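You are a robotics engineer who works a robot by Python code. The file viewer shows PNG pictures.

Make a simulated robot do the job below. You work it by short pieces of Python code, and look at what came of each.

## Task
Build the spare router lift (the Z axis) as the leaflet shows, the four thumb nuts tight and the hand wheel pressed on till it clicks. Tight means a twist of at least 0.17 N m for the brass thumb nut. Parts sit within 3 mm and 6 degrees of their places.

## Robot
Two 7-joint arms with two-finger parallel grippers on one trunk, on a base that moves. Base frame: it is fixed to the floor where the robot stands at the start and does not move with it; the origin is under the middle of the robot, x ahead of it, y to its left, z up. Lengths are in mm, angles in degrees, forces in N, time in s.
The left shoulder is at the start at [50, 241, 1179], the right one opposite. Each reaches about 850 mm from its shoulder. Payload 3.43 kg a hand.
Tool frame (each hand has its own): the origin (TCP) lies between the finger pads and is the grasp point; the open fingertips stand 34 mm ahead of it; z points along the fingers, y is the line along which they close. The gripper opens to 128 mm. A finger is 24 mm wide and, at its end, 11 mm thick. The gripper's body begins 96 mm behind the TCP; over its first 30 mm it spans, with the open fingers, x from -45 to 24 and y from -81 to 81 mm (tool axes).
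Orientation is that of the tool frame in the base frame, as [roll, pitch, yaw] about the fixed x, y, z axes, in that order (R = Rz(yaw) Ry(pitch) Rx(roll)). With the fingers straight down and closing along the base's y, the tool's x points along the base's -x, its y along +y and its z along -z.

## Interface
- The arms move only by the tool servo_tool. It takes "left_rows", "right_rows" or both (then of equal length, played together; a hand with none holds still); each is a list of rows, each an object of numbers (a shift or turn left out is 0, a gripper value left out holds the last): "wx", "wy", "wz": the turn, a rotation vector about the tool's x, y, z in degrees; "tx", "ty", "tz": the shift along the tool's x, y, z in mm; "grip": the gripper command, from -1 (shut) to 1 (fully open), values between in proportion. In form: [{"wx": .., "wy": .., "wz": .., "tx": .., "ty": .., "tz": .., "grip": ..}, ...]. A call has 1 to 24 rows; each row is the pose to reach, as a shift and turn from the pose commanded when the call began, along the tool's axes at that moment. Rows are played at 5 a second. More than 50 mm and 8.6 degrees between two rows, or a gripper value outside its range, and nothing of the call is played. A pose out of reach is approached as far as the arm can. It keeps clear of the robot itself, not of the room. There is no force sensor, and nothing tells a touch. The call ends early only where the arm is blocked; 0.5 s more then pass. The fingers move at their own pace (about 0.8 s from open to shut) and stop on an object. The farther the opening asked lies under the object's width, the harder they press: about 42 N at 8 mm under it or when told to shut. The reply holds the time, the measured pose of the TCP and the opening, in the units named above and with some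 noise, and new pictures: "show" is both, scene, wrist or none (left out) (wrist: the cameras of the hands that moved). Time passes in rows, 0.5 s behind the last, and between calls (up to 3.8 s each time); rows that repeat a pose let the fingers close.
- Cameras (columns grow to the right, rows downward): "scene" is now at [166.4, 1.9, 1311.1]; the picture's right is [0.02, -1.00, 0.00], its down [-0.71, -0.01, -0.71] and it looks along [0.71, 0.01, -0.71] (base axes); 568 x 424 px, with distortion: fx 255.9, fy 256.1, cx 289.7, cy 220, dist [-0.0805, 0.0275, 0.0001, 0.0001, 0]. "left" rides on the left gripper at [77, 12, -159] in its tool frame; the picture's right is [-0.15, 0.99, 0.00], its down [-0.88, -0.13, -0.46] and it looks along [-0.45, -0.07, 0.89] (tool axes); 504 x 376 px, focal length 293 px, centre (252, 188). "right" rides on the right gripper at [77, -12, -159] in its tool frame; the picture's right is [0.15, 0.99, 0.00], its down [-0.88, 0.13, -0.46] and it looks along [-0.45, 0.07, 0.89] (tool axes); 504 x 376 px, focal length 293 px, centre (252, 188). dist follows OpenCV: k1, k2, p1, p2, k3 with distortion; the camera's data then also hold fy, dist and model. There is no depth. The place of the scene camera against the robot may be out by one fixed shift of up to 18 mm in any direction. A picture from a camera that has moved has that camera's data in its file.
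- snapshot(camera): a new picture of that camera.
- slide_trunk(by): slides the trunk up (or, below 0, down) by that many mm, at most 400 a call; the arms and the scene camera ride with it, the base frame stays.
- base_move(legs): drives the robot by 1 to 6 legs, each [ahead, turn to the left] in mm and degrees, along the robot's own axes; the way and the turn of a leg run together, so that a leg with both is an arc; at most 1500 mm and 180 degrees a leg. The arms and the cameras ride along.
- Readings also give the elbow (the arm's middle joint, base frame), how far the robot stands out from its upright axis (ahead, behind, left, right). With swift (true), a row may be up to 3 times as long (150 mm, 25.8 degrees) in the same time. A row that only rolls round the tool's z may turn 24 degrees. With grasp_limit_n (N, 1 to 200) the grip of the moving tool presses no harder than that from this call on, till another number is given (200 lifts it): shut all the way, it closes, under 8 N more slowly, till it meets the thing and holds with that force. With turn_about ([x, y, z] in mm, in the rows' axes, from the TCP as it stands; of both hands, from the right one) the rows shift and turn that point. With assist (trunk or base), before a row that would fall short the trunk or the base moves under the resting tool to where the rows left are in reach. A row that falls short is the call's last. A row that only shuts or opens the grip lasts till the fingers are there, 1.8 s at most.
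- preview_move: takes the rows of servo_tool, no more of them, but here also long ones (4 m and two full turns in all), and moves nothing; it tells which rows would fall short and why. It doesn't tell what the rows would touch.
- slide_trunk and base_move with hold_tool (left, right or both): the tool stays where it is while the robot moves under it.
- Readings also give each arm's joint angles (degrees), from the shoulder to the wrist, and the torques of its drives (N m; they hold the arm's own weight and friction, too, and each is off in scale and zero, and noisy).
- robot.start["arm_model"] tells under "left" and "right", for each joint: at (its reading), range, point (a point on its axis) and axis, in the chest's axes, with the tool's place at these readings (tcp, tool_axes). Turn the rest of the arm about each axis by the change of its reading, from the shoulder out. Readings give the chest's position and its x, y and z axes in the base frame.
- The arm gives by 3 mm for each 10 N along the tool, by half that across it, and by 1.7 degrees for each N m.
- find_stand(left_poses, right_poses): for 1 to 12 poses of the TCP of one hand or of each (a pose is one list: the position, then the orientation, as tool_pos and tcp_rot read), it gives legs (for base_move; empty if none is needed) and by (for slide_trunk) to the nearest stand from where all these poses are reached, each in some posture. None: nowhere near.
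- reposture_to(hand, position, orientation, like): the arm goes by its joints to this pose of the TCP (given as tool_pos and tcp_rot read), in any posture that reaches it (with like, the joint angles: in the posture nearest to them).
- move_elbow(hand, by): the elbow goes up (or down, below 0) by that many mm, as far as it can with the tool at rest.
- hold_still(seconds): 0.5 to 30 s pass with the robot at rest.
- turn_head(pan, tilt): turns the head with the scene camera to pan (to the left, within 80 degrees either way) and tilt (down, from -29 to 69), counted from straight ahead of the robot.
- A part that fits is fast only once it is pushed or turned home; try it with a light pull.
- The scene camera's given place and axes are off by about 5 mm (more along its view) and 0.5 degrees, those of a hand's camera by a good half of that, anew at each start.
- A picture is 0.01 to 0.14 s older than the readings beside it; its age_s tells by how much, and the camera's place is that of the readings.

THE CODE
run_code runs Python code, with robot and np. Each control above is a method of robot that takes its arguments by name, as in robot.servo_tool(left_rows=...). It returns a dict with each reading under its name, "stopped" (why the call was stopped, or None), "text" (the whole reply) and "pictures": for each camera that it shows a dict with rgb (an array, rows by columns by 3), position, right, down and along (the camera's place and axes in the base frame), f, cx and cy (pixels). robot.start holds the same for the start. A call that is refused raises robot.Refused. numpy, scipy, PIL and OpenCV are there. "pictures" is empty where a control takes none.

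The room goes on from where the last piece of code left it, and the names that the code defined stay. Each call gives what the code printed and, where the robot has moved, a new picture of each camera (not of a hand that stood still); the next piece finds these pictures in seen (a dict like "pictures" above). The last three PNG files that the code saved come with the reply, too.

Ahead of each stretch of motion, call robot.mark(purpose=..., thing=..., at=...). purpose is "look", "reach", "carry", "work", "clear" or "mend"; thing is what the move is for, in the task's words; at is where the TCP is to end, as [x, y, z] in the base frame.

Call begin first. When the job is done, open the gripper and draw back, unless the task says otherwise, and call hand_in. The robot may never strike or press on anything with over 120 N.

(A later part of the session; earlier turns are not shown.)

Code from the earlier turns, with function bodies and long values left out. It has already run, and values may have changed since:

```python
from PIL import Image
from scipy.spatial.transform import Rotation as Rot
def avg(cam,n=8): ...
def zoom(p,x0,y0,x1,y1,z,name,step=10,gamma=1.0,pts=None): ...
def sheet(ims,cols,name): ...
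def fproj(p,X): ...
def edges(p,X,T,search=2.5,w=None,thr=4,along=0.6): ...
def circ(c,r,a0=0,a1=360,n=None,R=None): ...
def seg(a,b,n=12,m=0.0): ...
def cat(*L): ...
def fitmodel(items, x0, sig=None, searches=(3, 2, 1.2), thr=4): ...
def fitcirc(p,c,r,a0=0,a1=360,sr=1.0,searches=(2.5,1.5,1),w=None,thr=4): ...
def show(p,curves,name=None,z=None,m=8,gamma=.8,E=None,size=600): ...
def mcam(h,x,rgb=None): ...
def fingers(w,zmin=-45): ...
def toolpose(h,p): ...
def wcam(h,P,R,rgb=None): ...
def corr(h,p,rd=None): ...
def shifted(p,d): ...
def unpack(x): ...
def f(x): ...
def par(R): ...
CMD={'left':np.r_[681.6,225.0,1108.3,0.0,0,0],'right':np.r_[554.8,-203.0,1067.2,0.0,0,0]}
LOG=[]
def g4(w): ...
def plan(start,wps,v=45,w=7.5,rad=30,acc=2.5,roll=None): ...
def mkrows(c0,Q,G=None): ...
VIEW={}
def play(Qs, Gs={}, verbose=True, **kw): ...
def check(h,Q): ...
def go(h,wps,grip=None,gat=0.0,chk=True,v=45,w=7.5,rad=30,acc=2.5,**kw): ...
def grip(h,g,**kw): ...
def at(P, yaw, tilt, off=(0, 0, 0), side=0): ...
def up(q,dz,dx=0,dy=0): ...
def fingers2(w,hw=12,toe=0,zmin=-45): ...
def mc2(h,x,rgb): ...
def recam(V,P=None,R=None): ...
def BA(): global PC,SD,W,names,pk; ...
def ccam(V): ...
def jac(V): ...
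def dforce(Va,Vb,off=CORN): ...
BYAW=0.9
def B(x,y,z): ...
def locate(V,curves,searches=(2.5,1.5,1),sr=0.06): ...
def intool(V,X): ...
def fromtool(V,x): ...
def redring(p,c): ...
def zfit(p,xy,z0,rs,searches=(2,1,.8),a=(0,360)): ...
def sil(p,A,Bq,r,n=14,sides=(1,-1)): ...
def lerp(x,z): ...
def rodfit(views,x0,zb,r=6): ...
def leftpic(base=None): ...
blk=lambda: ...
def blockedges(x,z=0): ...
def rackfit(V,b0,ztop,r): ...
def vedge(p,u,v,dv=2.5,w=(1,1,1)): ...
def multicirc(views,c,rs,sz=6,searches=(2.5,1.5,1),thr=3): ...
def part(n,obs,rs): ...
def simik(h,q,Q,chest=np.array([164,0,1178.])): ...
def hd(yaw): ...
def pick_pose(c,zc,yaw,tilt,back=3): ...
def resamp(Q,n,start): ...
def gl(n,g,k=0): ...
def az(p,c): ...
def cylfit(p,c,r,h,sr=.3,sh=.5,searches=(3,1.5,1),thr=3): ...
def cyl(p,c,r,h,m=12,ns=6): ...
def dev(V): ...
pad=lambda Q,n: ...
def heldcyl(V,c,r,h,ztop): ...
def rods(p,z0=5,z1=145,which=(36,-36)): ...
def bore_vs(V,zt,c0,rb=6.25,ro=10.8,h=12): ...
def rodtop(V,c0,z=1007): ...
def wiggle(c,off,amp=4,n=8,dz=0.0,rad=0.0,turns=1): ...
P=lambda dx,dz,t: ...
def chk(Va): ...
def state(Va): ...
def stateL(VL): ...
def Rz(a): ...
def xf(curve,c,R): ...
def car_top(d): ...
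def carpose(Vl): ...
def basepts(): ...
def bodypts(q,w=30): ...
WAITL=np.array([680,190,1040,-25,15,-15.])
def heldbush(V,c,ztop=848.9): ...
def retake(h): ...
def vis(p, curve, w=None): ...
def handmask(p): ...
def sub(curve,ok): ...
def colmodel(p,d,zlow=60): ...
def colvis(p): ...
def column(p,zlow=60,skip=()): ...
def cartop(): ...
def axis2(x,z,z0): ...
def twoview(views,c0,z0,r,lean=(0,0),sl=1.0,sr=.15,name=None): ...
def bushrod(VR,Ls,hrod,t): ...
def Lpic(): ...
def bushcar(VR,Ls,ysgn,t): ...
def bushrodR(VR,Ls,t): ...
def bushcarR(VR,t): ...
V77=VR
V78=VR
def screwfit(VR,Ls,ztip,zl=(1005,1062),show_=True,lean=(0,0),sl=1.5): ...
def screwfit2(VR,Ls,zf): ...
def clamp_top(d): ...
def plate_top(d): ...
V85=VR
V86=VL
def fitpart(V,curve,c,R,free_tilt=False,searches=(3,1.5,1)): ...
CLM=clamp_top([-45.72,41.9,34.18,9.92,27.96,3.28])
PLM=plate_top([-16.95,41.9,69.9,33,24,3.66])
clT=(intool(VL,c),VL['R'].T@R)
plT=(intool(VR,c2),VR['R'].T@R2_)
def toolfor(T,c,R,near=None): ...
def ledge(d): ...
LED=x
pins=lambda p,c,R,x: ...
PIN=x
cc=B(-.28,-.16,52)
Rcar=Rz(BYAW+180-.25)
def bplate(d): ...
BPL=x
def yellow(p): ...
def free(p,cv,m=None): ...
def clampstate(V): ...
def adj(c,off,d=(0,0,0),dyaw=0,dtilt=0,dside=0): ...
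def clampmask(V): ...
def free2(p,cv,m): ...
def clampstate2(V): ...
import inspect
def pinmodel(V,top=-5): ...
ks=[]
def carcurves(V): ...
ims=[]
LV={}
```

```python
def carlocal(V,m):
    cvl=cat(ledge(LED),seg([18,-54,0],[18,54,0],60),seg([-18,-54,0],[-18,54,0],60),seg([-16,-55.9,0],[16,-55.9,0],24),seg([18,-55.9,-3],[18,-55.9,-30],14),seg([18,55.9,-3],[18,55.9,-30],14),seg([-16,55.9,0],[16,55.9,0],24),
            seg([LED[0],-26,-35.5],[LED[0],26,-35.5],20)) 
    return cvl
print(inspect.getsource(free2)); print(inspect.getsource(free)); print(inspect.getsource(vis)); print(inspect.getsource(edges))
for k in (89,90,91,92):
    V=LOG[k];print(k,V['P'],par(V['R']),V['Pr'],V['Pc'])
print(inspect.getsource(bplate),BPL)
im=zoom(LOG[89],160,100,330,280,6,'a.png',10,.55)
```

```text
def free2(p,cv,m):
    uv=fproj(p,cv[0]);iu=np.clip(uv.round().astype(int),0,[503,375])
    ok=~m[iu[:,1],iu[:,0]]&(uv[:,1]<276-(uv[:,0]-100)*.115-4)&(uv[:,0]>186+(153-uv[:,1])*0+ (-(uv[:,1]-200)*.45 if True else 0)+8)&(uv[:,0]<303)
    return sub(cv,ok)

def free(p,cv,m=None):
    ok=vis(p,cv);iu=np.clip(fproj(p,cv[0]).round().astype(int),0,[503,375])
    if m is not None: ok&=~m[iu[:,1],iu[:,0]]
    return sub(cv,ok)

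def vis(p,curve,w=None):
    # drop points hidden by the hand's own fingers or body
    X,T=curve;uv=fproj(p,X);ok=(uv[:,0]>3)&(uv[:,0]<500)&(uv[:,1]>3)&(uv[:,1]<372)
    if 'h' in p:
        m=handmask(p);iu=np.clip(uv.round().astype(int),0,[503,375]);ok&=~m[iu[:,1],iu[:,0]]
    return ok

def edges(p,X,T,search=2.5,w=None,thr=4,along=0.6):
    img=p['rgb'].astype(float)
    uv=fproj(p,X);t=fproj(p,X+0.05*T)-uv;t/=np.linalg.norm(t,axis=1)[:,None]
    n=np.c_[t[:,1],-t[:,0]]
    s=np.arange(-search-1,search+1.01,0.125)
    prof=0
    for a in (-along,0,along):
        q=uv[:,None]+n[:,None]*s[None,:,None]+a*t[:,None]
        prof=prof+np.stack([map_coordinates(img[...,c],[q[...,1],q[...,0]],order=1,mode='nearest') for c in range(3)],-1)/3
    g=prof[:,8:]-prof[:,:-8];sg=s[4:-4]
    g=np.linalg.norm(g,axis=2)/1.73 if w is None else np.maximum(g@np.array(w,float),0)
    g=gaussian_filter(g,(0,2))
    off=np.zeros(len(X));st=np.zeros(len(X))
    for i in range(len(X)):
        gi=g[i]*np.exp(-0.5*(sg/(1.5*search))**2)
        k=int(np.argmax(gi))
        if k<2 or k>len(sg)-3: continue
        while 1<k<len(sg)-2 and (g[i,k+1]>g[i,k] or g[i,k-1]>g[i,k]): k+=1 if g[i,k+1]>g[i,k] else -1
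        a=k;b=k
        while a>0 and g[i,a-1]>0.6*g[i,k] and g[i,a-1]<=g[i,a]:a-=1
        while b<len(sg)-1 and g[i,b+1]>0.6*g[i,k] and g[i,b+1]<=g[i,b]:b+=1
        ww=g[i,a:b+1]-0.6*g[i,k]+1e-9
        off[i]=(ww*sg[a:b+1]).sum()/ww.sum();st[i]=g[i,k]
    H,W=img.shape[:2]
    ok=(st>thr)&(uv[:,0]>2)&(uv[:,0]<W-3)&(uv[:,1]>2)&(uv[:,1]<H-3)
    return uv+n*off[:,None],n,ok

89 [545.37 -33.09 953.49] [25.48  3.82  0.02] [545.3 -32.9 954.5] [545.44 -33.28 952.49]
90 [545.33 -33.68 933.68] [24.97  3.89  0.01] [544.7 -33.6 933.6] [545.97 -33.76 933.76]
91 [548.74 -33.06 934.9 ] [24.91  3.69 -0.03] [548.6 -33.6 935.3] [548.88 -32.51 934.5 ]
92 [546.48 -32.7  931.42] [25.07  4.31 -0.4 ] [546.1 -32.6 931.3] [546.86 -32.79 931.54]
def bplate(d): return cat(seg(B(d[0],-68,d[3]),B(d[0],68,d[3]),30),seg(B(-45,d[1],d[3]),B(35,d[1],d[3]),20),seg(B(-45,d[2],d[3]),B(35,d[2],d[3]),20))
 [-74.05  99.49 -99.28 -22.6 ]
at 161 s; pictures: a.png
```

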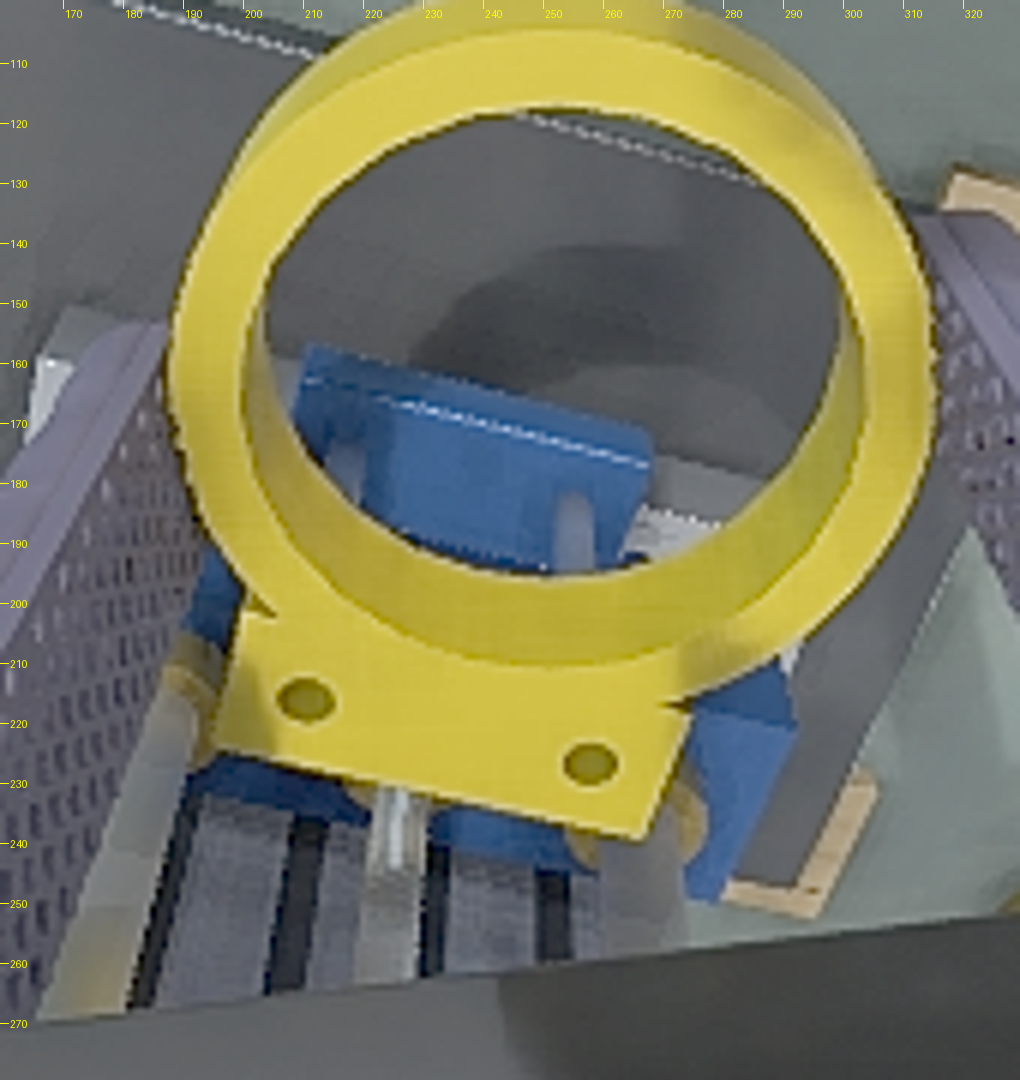

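```python
def clampstate3(V,ptop=-4,verbose=True):
    m=clampmask(V)
    Vb=locate(V,[free(V,bplate(BPL),m)],sr=.05)
    def carcv(V,c,R):
        return cat(xf(cat(ledge(LED),seg([18,-54,0],[18,54,0],60),seg([-18,-54,0],[-18,54,0],60),seg([-16,-55.9,0],[16,-55.9,0],24),seg([18,-55.9,-3],[18,-55.9,-30],14),seg([18,55.9,-3],[18,55.9,-30],14),
               *[circ([0,s*36,7.8],10.4,120,330) for s in(1,-1)]),c,R),*[sil(V,c+R@[PIN[0],s*18,-25],c+R@[PIN[0],s*18,-10],3,12) for s in(1,-1)])
    X0=carcv(Vb,cc,Rcar);cv=free2(Vb,X0,m)
    loc=((cv[0]-cc)@Rcar,cv[1]@Rcar)
    piv=cc+[0,0,-52]
    def pose(x):
        Q=Rot.from_rotvec(np.radians(x[3:6])).as_matrix();return piv+Q@(cc-piv)+x[:3],Q@Rcar
    x,i=fitmodel([(Vb,lambda x:xf(loc,*pose(x)))],np.zeros(6),[.7,.7,.7,.5,1.5,.7],(2.5,1.5,1))
    c1,R1=pose(x);print('carriage',x,'mad',i['mad'],i['n'],'sd',i['sd'])
    c,R,cv2_=fitpart(Vb,CLM,fromtool(Vb,clT[0]),Vb['R']@clT[1],False,(2,1,.8))
    for s in(1,-1):
        hb=c+R@[0,18*s,-20];pt=c1+R1@[PIN[0],-18*s,ptop];ray=(c+R@[0,18*s,0]-Vb['position']);ray/=-ray[2]
        d=hb-pt;print('hole-pin',d,' if touching',d+ray*d[2])
    return show(Vb,[xf(loc,c1,R1),cv2_,free(V,bplate(BPL),m)],size=900,gamma=.55)
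ims=[clampstate3(LOG[k]) for k in (89,90,91,92)]
sheet(ims[2:],2,'a.png')
print(dforce(LOG[90],LOG[91],clT[0]),dforce(LOG[91],LOG[92],clT[0]),dforce(LOG[89],LOG[92],clT[0]))
```

```text
locate [-0.38  0.87  1.27  0.   -0.    0.01] mad 0.17 n 42 sd [0.25 0.31 0.27]
carriage [-0.84 -0.71  1.95 -0.23  0.28 -0.25] mad 0.19 164 sd [0.28 0.19 0.25 0.2  0.24 0.14]
part [591.64 -30.87 935.84] [0.   0.   0.02] mad 0.13 130 sd [0.06 0.05 0.1  0.01 0.01 0.07]
hole-pin [-0.4   0.55 19.55]  if touching [14.24  5.89  0.  ]
hole-pin [-0.04  0.55 19.44]  if touching [14.58  1.79  0.  ]
locate [-0.71  0.37  0.84 -0.    0.01  0.01] mad 0.19 n 41 sd [0.23 0.3  0.26]
carriage [ 0.56 -0.16  0.15 -0.02  0.29  0.14] mad 0.14 101 sd [0.26 0.21 0.21 0.22 0.23 0.18]
part [591.27 -32.38 915.66] [0.   0.   0.02] mad 0.13 130 sd [0.06 0.05 0.1  0.01 0.01 0.07]
hole-pin [-1.89 -1.12  1.11]  if touching [-1.05 -0.82  0.  ]
hole-pin [-2.09 -1.12  1.12]  if touching [-1.25 -1.05  0.  ]
locate [-1.47  1.68  0.04  0.01  0.    0.01] mad 0.18 n 41 sd [0.23 0.3  0.26]
carriage [ 0.58  0.04  0.52 -0.03  0.15  0.06] mad 0.13 117 sd [0.26 0.2  0.21 0.21 0.22 0.17]
part [593.89 -30.5  915.95] [0.   0.   0.02] mad 0.13 130 sd [0.06 0.05 0.1  0.01 0.01 0.07]
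hole-pin [0.77 0.48 1.07]  if touching [1.57 0.76 0.  ]
hole-pin [0.57 0.47 1.15]  if touching [1.43 0.54 0.  ]
locate [-1.17  1.14  1.2   0.    0.    0.  ] mad 0.09 n 40 sd [0.23 0.3  0.24]
carriage [ 0.99 -0.13  1.01 -0.15 -2.66  0.19] mad 0.13 105 sd [0.25 0.2  0.21 0.21 0.23 0.17]
part [591.88 -30.6  914.8 ] [ 0.   -0.    0.16] mad 0.13 129 sd [0.06 0.05 0.1  0.01 0.01 0.07]
hole-pin [0.88 0.48 0.96]  if touching [1.62 0.74 0.  ]
hole-pin [0.77 0.48 0.99]  if touching [1.53 0.53 0.  ]
(array([-0.63, -0.49,  0.16]), array([-0.57])) (array([-3.28,  2.01,  9.95]), array([5.])) (array([-4.02,  1.46, 10.52]), array([4.7]))
at 161 s; pictures: a.png
```

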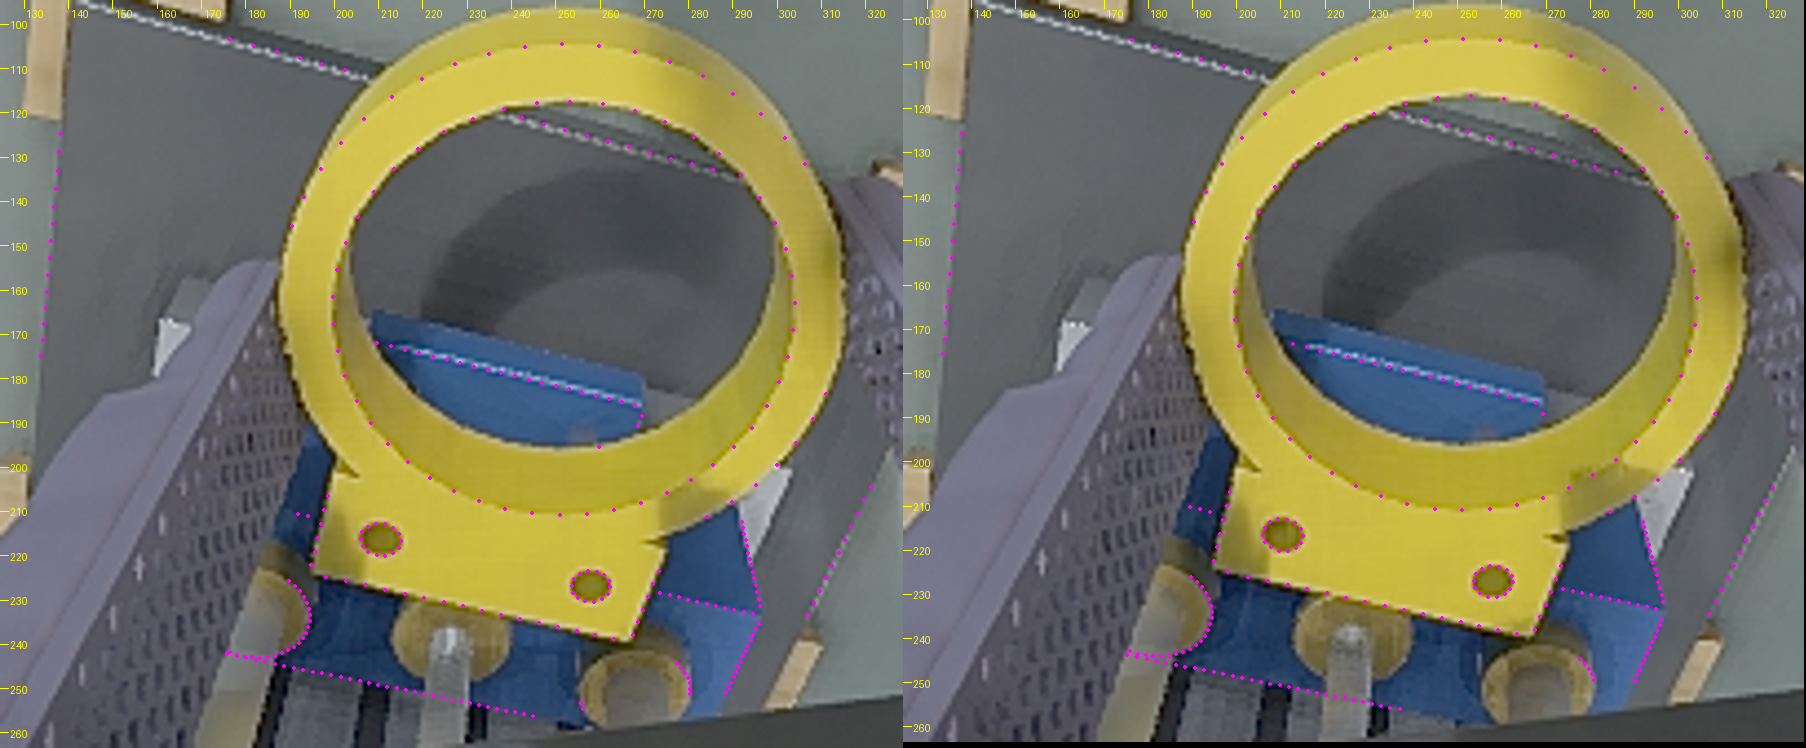

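```python
tgt=np.array([548.5,-32.8,935.6,25.09,3.87,0.06])
robot.mark(purpose='mend',thing='yellow clamp',at=list(tgt[:3]))
go('left',tgt,v=6)
V93=VIEW['left'];clampstate3(V93).save('a.png')
```

```text
left #93 t 161.8 cmd [548.5  -32.8  935.6   25.09   3.87   0.06] dev [-1.3 -0.2  0.6] [-0.15  0.25  0.05] [-0.19 -0.06  0.07] w 82.4 
   q [ 91.1   7.5 -92.7  99.5 -92.6  89.1 -62.9] tau [12.56  0.4   9.93 -0.38 -0.09  0.   -0.08] elb [525.8, 260.6, 1183.7] chest [165.5, -1.7, 1179.6]
locate [-0.64  0.24  0.05 -0.   -0.    0.02] mad 0.17 n 41 sd [0.23 0.3  0.26]
carriage [ 0.84 -0.21  0.22 -0.06  0.13 -0.  ] mad 0.12 125 sd [0.25 0.19 0.21 0.2  0.21 0.17]
part [593.41 -31.61 917.79] [ 0.   -0.    0.16] mad 0.15 128 sd [0.06 0.05 0.1  0.01 0.01 0.07]
hole-pin [ 0.   -0.38  3.29]  if touching [2.47 0.5  0.  ]
hole-pin [-0.07 -0.38  3.22]  if touching [ 2.36 -0.19  0.  ]
at 162 s; pictures: scene, left, a.png
```

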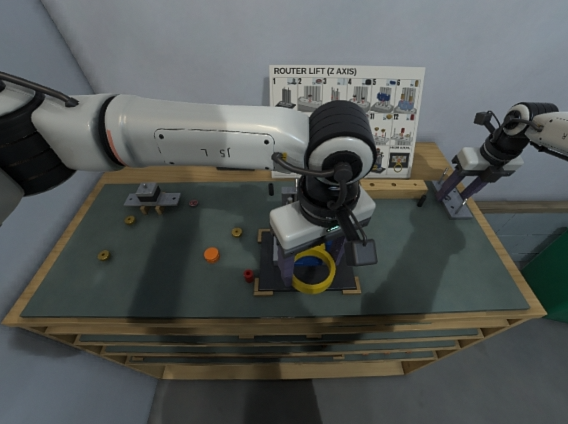

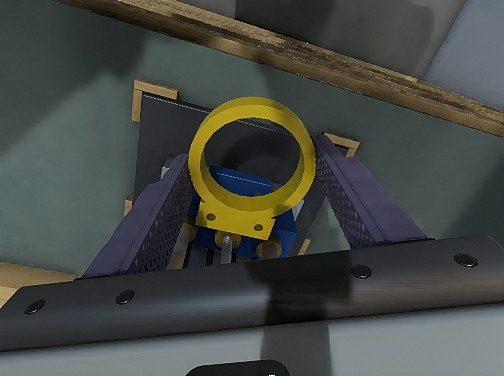

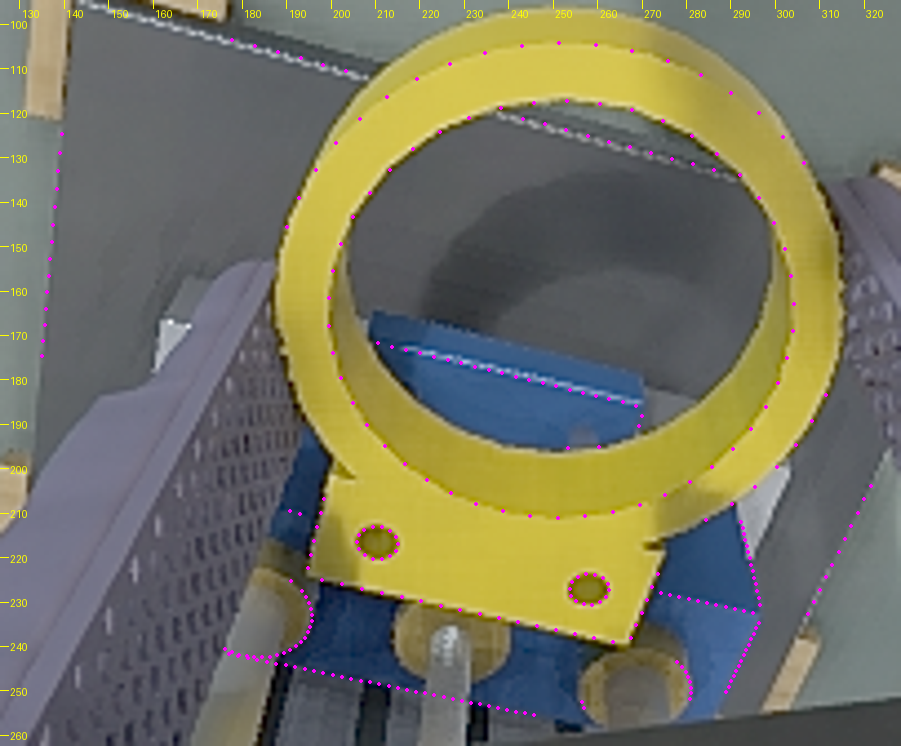

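```python
tgt=np.array([548.3,-32.6,929.0,25.09,3.87,0.06])
robot.mark(purpose='carry',thing='yellow clamp',at=[548.3,-32.6,909.4])
go('left',tgt,v=3)
V94=VIEW['left'];clampstate3(V94).save('a.png');print(dforce(V93,V94,clT[0]))
```

```text
left #94 t 163.1 cmd [548.3  -32.6  929.    25.09   3.87   0.06] dev [-2.4 -0.4  3.7] [-2.49 -0.81  1.62] [-0.19  0.25 -0.32] w 82.4 
   q [ 90.8   7.5 -93.1 100.1 -93.4  88.5 -62.4] tau [10.46  1.09  7.15 -1.48 -0.64 -0.04 -0.12] elb [524.2, 261.3, 1184.2] chest [163.7, -0.2, 1180.1]
locate [-0.36  0.42  1.19 -0.    0.    0.01] mad 0.12 n 42 sd [0.23 0.29 0.24]
carriage [ 0.77 -0.19  0.69 -0.17 -0.62  0.08] mad 0.12 99 sd [0.26 0.2  0.21 0.21 0.23 0.17]
part [591.92 -31.95 915.01] [ 0.   -0.    0.17] mad 0.15 128 sd [0.06 0.05 0.1  0.01 0.01 0.07]
hole-pin [-0.6  -0.87  0.4 ]  if touching [-0.3  -0.77  0.  ]
hole-pin [-0.73 -0.87  0.4 ]  if touching [-0.43 -0.85  0.  ]
(array([-4.23,  0.1 ,  8.81]), array([3.07]))
at 163 s; pictures: scene, left, a.png
```

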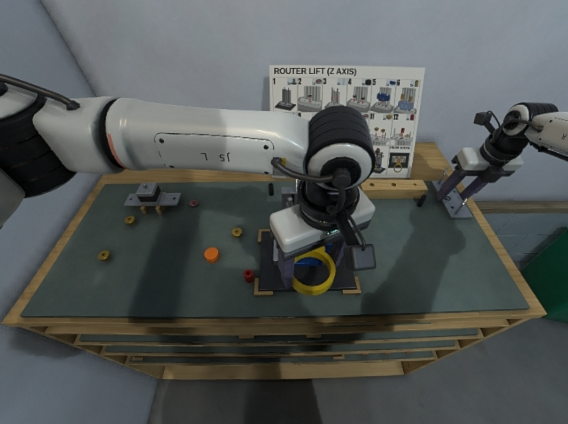

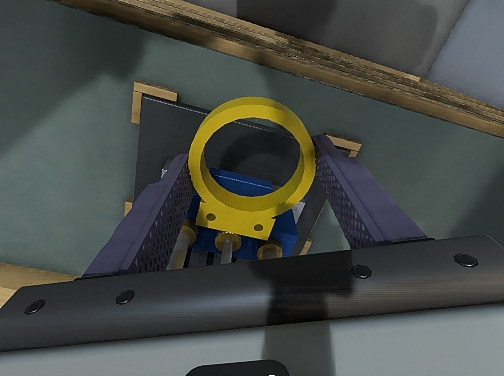

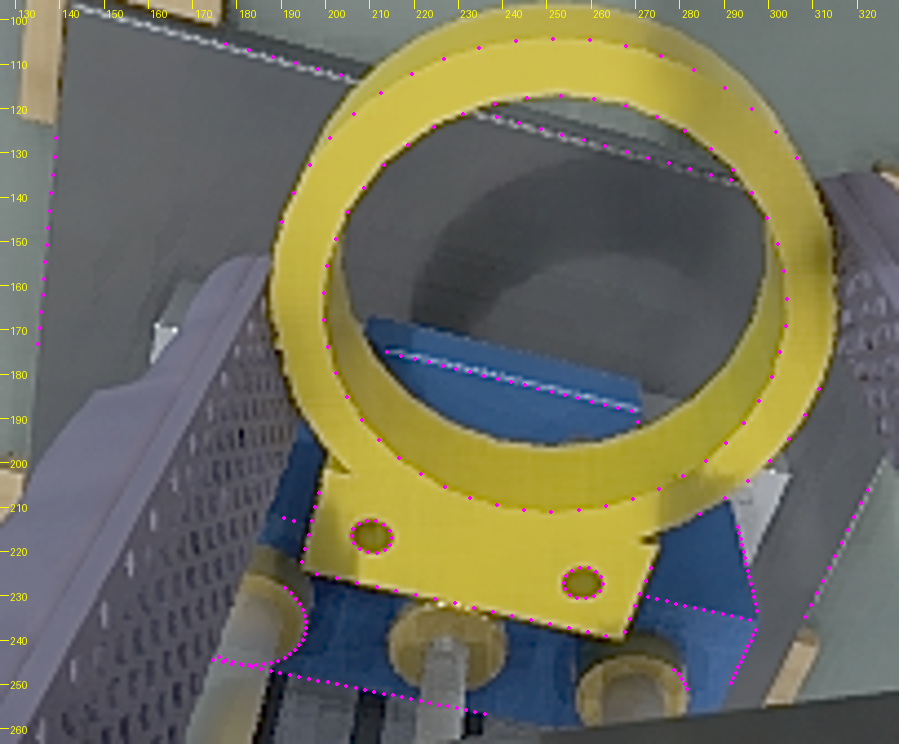

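```python
tgt=np.array([549.3,-31.2,929.0,25.09,3.87,0.06])
go('left',tgt,v=.7)
V95=VIEW['left'];clampstate3(V95).save('a.png');print(dforce(V93,V95,clT[0]))
```

```text
left #95 t 164.2 cmd [549.3  -31.2  929.    25.09   3.87   0.06] dev [-1.6 -0.9  0.7] [-0.24 -1.04  0.53] [-0.4  -0.27 -0.13] w 82.4 
   q [ 90.6   7.7 -93.2  99.6 -93.2  88.4 -63.2] tau [12.4   1.87  9.34 -0.85 -0.6   0.51  0.05] elb [523.6, 261.4, 1180.7] chest [164.1, -0.4, 1180.0]
locate [-1.27  0.77  1.2   0.    0.    0.01] mad 0.12 n 42 sd [0.23 0.29 0.24]
carriage [ 0.94  0.16  0.66 -0.21  1.08 -0.26] mad 0.14 97 sd [0.27 0.2  0.22 0.22 0.23 0.18]
part [593.38 -30.75 912.51] [ 0.   -0.    0.17] mad 0.16 129 sd [0.06 0.05 0.1  0.01 0.01 0.07]
hole-pin [-0.97 -0.25 -2.95]  if touching [-3.18 -1.01  0.  ]
hole-pin [-1.01 -0.25 -2.94]  if touching [-3.22 -0.39  0.  ]
(array([-2.16, -1.96,  0.82]), array([-1.58]))
at 164 s; pictures: scene, a.png
```

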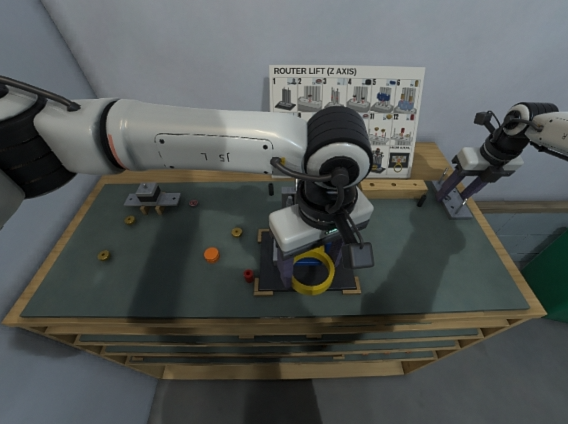

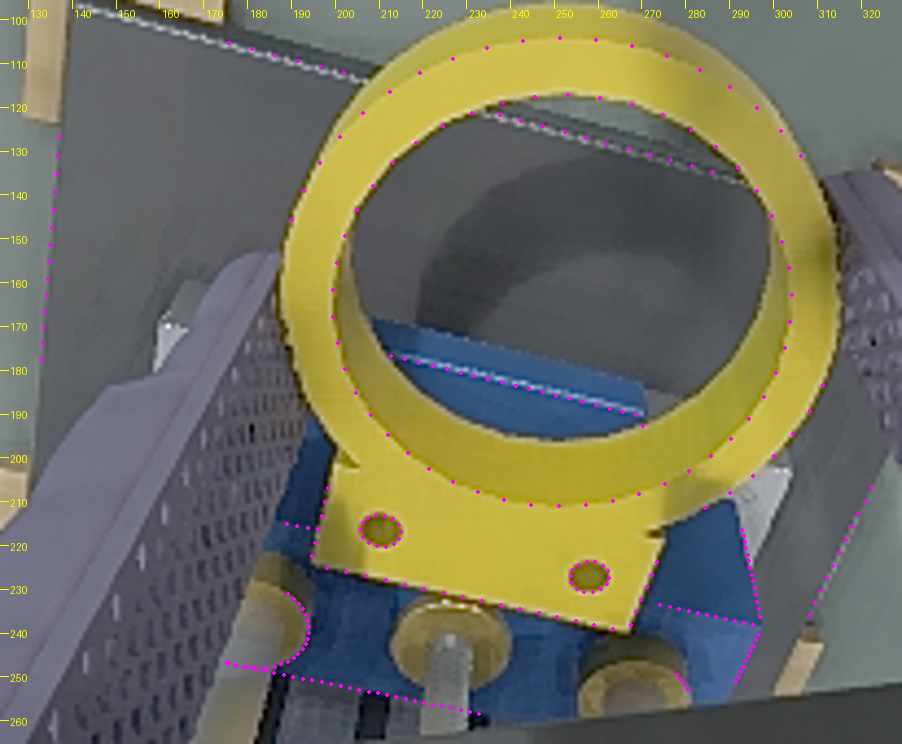

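```python
tgt=np.array([548.7,-31.8,908.0,25.09,3.87,0.06])
robot.mark(purpose='carry',thing='yellow clamp',at=list(tgt[:3]))
go('left',[[548.7,-31.8,925,25.09,3.87,0.06],tgt],v=7,rad=3)
V96=VIEW['left'];clampstate3(V96).save('a.png');print(dforce(V93,V96,clT[0]))
```

```text
left #96 t 165.8 cmd [548.7  -31.8  908.    25.09   3.87   0.06] dev [-2.4 -0.8  1.7] [-0.97  0.18  0.97] [-0.32 -0.04 -0.28] w 82.4 
   q [ 88.7   7.6 -95.1  99.7 -95.6  86.6 -62.7] tau [11.77  1.56  8.67  0.05 -0.29  0.53  0.01] elb [524.8, 262.3, 1168.8] chest [164.1, -0.4, 1180.0]
locate [-0.73  0.63  0.6   0.   -0.    0.01] mad 0.18 n 40 sd [0.21 0.28 0.25]
carriage [ 0.91 -0.11  0.73 -0.27 -0.28 -0.39] mad 0.11 68 sd [0.45 0.27 0.35 0.27 0.39 0.24]
part [592.62 -30.79 891.86] [ 0.   -0.    0.14] mad 0.17 126 sd [0.06 0.05 0.1  0.01 0.01 0.08]
hole-pin [ -0.53  -0.14 -22.98]  if touching [-17.88  -6.14   0.  ]
hole-pin [ -0.46  -0.14 -22.98]  if touching [-17.86  -1.31   0.  ]
(array([-1.07, -2.04,  2.03]), array([1.15]))
at 166 s; pictures: scene, left, a.png
```

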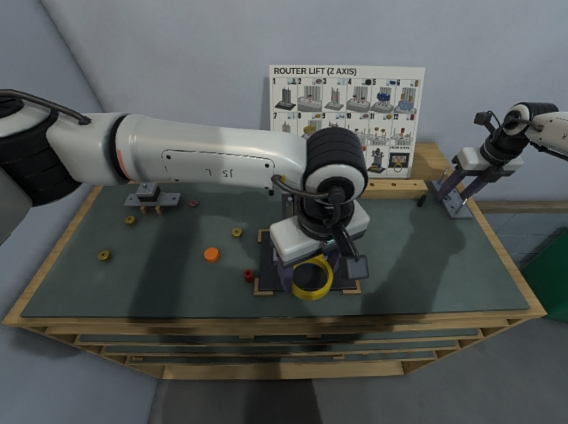

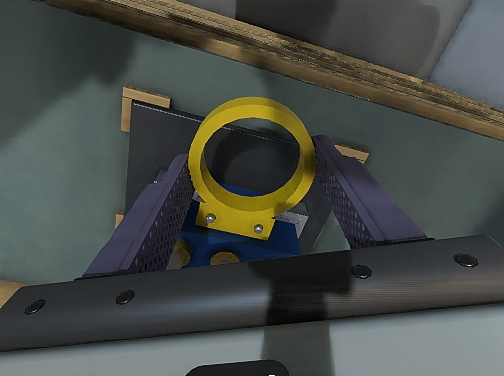

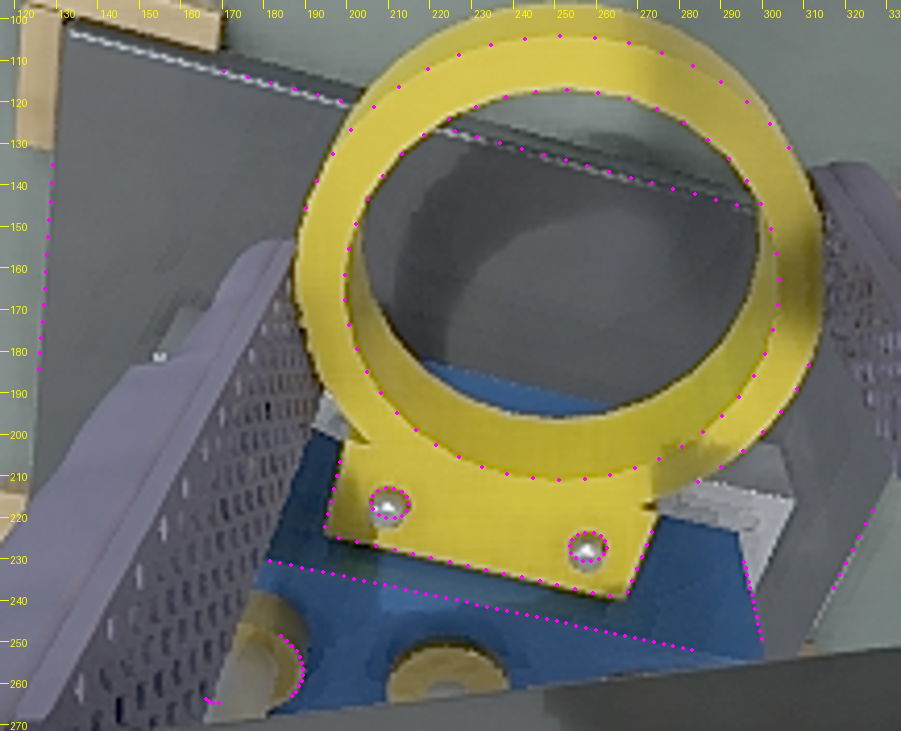

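```python
print(plT,PLM[0].min(0),PLM[0].max(0),WAITL)
hov=toolfor(plT,B(0,0,176+12+22),Rz(BYAW),near=-89);print(hov)
QL=plan(CMD['left'],[up(CMD['left'],55,-22,4),[575,90,1050,0,10,-8],WAITL],rad=40)
QR=plan(CMD['right'],[up(CMD['right'],70),np.r_[720,-250,1085,-135,-12,0],up(hov,25,0,-40),hov],rad=[40,80,30])
print(len(QL),len(QR))
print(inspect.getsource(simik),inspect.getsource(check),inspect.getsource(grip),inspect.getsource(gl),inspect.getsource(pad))
print(check('left',QL),check('right',QR))
print(simik('right',VIEW['right']['q'],QR))
print(simik('left',VIEW['left']['q'],QL))
```

```text
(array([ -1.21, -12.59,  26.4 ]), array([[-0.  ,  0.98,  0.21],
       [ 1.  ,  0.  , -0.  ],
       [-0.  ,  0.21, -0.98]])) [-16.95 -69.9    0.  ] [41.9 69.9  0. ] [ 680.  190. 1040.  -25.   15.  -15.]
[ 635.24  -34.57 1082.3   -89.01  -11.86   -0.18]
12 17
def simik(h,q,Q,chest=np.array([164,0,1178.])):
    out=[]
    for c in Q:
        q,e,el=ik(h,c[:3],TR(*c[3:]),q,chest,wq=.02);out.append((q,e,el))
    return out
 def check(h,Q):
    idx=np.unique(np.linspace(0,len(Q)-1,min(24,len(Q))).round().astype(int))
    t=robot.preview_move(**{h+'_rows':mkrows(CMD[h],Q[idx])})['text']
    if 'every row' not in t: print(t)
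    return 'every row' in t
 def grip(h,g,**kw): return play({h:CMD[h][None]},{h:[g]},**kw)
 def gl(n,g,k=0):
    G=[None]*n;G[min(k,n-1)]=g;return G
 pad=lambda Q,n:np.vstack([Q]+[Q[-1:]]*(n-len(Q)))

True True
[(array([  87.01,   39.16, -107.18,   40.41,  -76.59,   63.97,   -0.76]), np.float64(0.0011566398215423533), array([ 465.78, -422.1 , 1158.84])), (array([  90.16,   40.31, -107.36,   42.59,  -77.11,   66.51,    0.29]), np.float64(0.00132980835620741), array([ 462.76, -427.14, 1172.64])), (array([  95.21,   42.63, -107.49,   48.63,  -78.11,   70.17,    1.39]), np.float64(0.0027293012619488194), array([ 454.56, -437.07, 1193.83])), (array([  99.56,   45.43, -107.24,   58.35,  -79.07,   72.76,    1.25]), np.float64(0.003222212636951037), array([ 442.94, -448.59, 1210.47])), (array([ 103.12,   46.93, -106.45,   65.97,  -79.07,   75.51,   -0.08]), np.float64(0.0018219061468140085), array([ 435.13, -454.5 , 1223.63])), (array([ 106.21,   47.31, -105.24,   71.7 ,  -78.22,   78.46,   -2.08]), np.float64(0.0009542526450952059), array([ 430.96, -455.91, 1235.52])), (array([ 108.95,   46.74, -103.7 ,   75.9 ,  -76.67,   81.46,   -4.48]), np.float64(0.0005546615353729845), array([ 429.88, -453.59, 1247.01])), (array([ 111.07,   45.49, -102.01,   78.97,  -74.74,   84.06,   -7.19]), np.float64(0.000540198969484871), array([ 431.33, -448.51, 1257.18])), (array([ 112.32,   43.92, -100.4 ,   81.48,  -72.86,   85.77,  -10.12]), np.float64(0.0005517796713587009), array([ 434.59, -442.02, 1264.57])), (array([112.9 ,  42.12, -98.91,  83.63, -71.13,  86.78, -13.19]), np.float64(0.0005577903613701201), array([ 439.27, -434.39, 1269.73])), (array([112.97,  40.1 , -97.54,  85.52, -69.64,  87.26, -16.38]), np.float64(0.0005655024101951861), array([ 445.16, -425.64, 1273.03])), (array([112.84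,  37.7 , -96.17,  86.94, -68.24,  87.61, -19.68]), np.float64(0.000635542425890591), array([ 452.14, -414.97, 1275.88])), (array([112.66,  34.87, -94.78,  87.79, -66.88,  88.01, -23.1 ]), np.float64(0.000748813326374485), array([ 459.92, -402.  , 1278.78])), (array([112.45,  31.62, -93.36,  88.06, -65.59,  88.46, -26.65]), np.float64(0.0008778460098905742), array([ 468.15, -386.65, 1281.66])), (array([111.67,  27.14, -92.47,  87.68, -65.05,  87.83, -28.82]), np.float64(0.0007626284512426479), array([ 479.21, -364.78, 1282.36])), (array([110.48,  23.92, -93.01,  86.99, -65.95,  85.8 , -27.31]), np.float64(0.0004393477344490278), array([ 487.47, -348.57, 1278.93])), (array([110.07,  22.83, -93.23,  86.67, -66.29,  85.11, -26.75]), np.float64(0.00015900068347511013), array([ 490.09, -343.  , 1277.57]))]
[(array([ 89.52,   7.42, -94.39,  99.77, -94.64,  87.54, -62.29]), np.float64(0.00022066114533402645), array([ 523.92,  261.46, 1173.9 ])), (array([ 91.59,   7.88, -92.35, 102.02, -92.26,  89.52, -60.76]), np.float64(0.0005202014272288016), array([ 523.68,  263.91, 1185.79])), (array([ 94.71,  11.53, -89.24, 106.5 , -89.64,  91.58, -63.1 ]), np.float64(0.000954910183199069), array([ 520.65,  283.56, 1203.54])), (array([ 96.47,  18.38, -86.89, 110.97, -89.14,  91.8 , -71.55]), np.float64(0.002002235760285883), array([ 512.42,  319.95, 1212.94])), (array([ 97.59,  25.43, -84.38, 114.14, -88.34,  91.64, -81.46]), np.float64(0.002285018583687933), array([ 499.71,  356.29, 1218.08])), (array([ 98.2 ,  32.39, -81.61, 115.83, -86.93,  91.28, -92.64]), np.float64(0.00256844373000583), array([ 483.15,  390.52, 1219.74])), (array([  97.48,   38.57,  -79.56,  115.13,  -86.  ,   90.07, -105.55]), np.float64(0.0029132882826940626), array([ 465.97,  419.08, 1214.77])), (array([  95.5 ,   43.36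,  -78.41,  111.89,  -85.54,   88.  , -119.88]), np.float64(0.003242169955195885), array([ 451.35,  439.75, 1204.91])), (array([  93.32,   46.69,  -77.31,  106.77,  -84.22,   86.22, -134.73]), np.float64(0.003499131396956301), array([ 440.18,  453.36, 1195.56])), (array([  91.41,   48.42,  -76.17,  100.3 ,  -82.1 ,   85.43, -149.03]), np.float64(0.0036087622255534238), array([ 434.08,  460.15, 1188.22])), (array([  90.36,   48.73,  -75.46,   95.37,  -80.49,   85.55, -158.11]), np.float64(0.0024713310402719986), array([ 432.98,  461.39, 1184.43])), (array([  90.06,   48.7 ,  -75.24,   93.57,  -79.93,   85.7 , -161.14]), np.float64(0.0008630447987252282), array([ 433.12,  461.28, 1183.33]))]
at 166 s; pictures: scene
```

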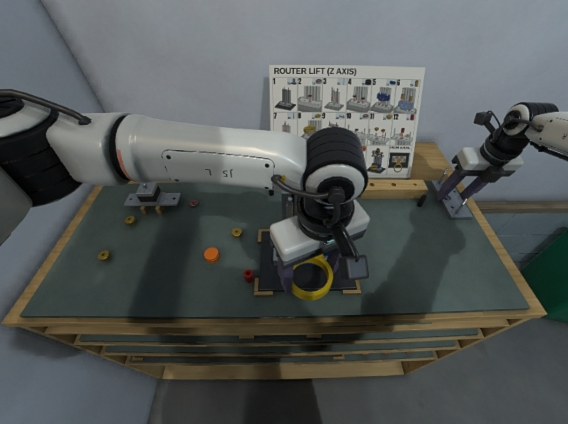

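```python
robot.mark(purpose='clear',thing='yellow clamp',at=list(WAITL[:3]))
grip('left',g4(101))
robot.mark(purpose='carry',thing='top plate',at=list(hov[:3]))
QL=plan(CMD['left'],[up(CMD['left'],55,-22,4),[575,90,1050,0,10,-8],WAITL],rad=40)
QR=plan(CMD['right'],[up(CMD['right'],70),np.r_[720,-250,1085,-135,-12,0],up(hov,25,0,-40),hov],rad=[40,80,30],v=42,w=7)
play({'left':QL,'right':QR},{'left':gl(len(QL),g4(38),5)})
VL=VIEW['left'];VR=VIEW['right']
S=avg('scene',4)
Image.fromarray(VL['rgb'].astype('uint8')).resize((1260,940),Image.LANCZOS).save('a.png')
Image.fromarray(VR['rgb'].astype('uint8')).resize((1260,940),Image.LANCZOS).save('b.png')
zoom(S,240,130,380,310,6,'c.png',10,.7)
```

```text
left #97 t 166.5 cmd [548.7  -31.8  908.    25.09   3.87   0.06] dev [-0.3  0.2  0.6] [-1.13  2.16  0.14] [ 0.19 -0.08 -0.19] w 101.5 
   q [ 88.7   7.8 -95.1  99.8 -95.6  86.7 -62.2] tau [12.1   0.47  9.88 -0.54 -0.08  0.08 -0.02] elb [524.8, 262.3, 1168.8] chest [164.2, -0.2, 1180.0]
left #98 t 170.6 cmd [ 680.  190. 1040.  -25.   15.  -15.] dev [-1.7 -0.1 -1.7] [-0.94  2.29 -1.77] [ 0.03 -0.15 -0.15] w 37.9 
   q [  90.    49.2  -75.4   94.   -79.7   85.6 -161.1] tau [11.89  0.51  9.94 -0.28  0.13 -0.4  -0.05] elb [432.7, 464.1, 1182.5] chest [164.3, -0.7, 1177.4]
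right #99 t 170.6 cmd [ 635.24  -34.57 1082.3   -89.01  -11.86   -0.18] dev [-0.24  1.17  1.4 ] [-0.64  1.48  0.22] [-0.22 -0.28 -0.3 ] w 58.8 
   q [111.2  22.5 -94.9  86.4 -64.7  83.9 -27.2] tau [13.62 -0.18  7.15 -2.46  0.13 -0.44 -0.13] elb [488.0, -340.5, 1283.3] chest [164.3, -0.7, 1177.4]
at 171 s; pictures: scene, right, left, a.png, b.png, c.png
```

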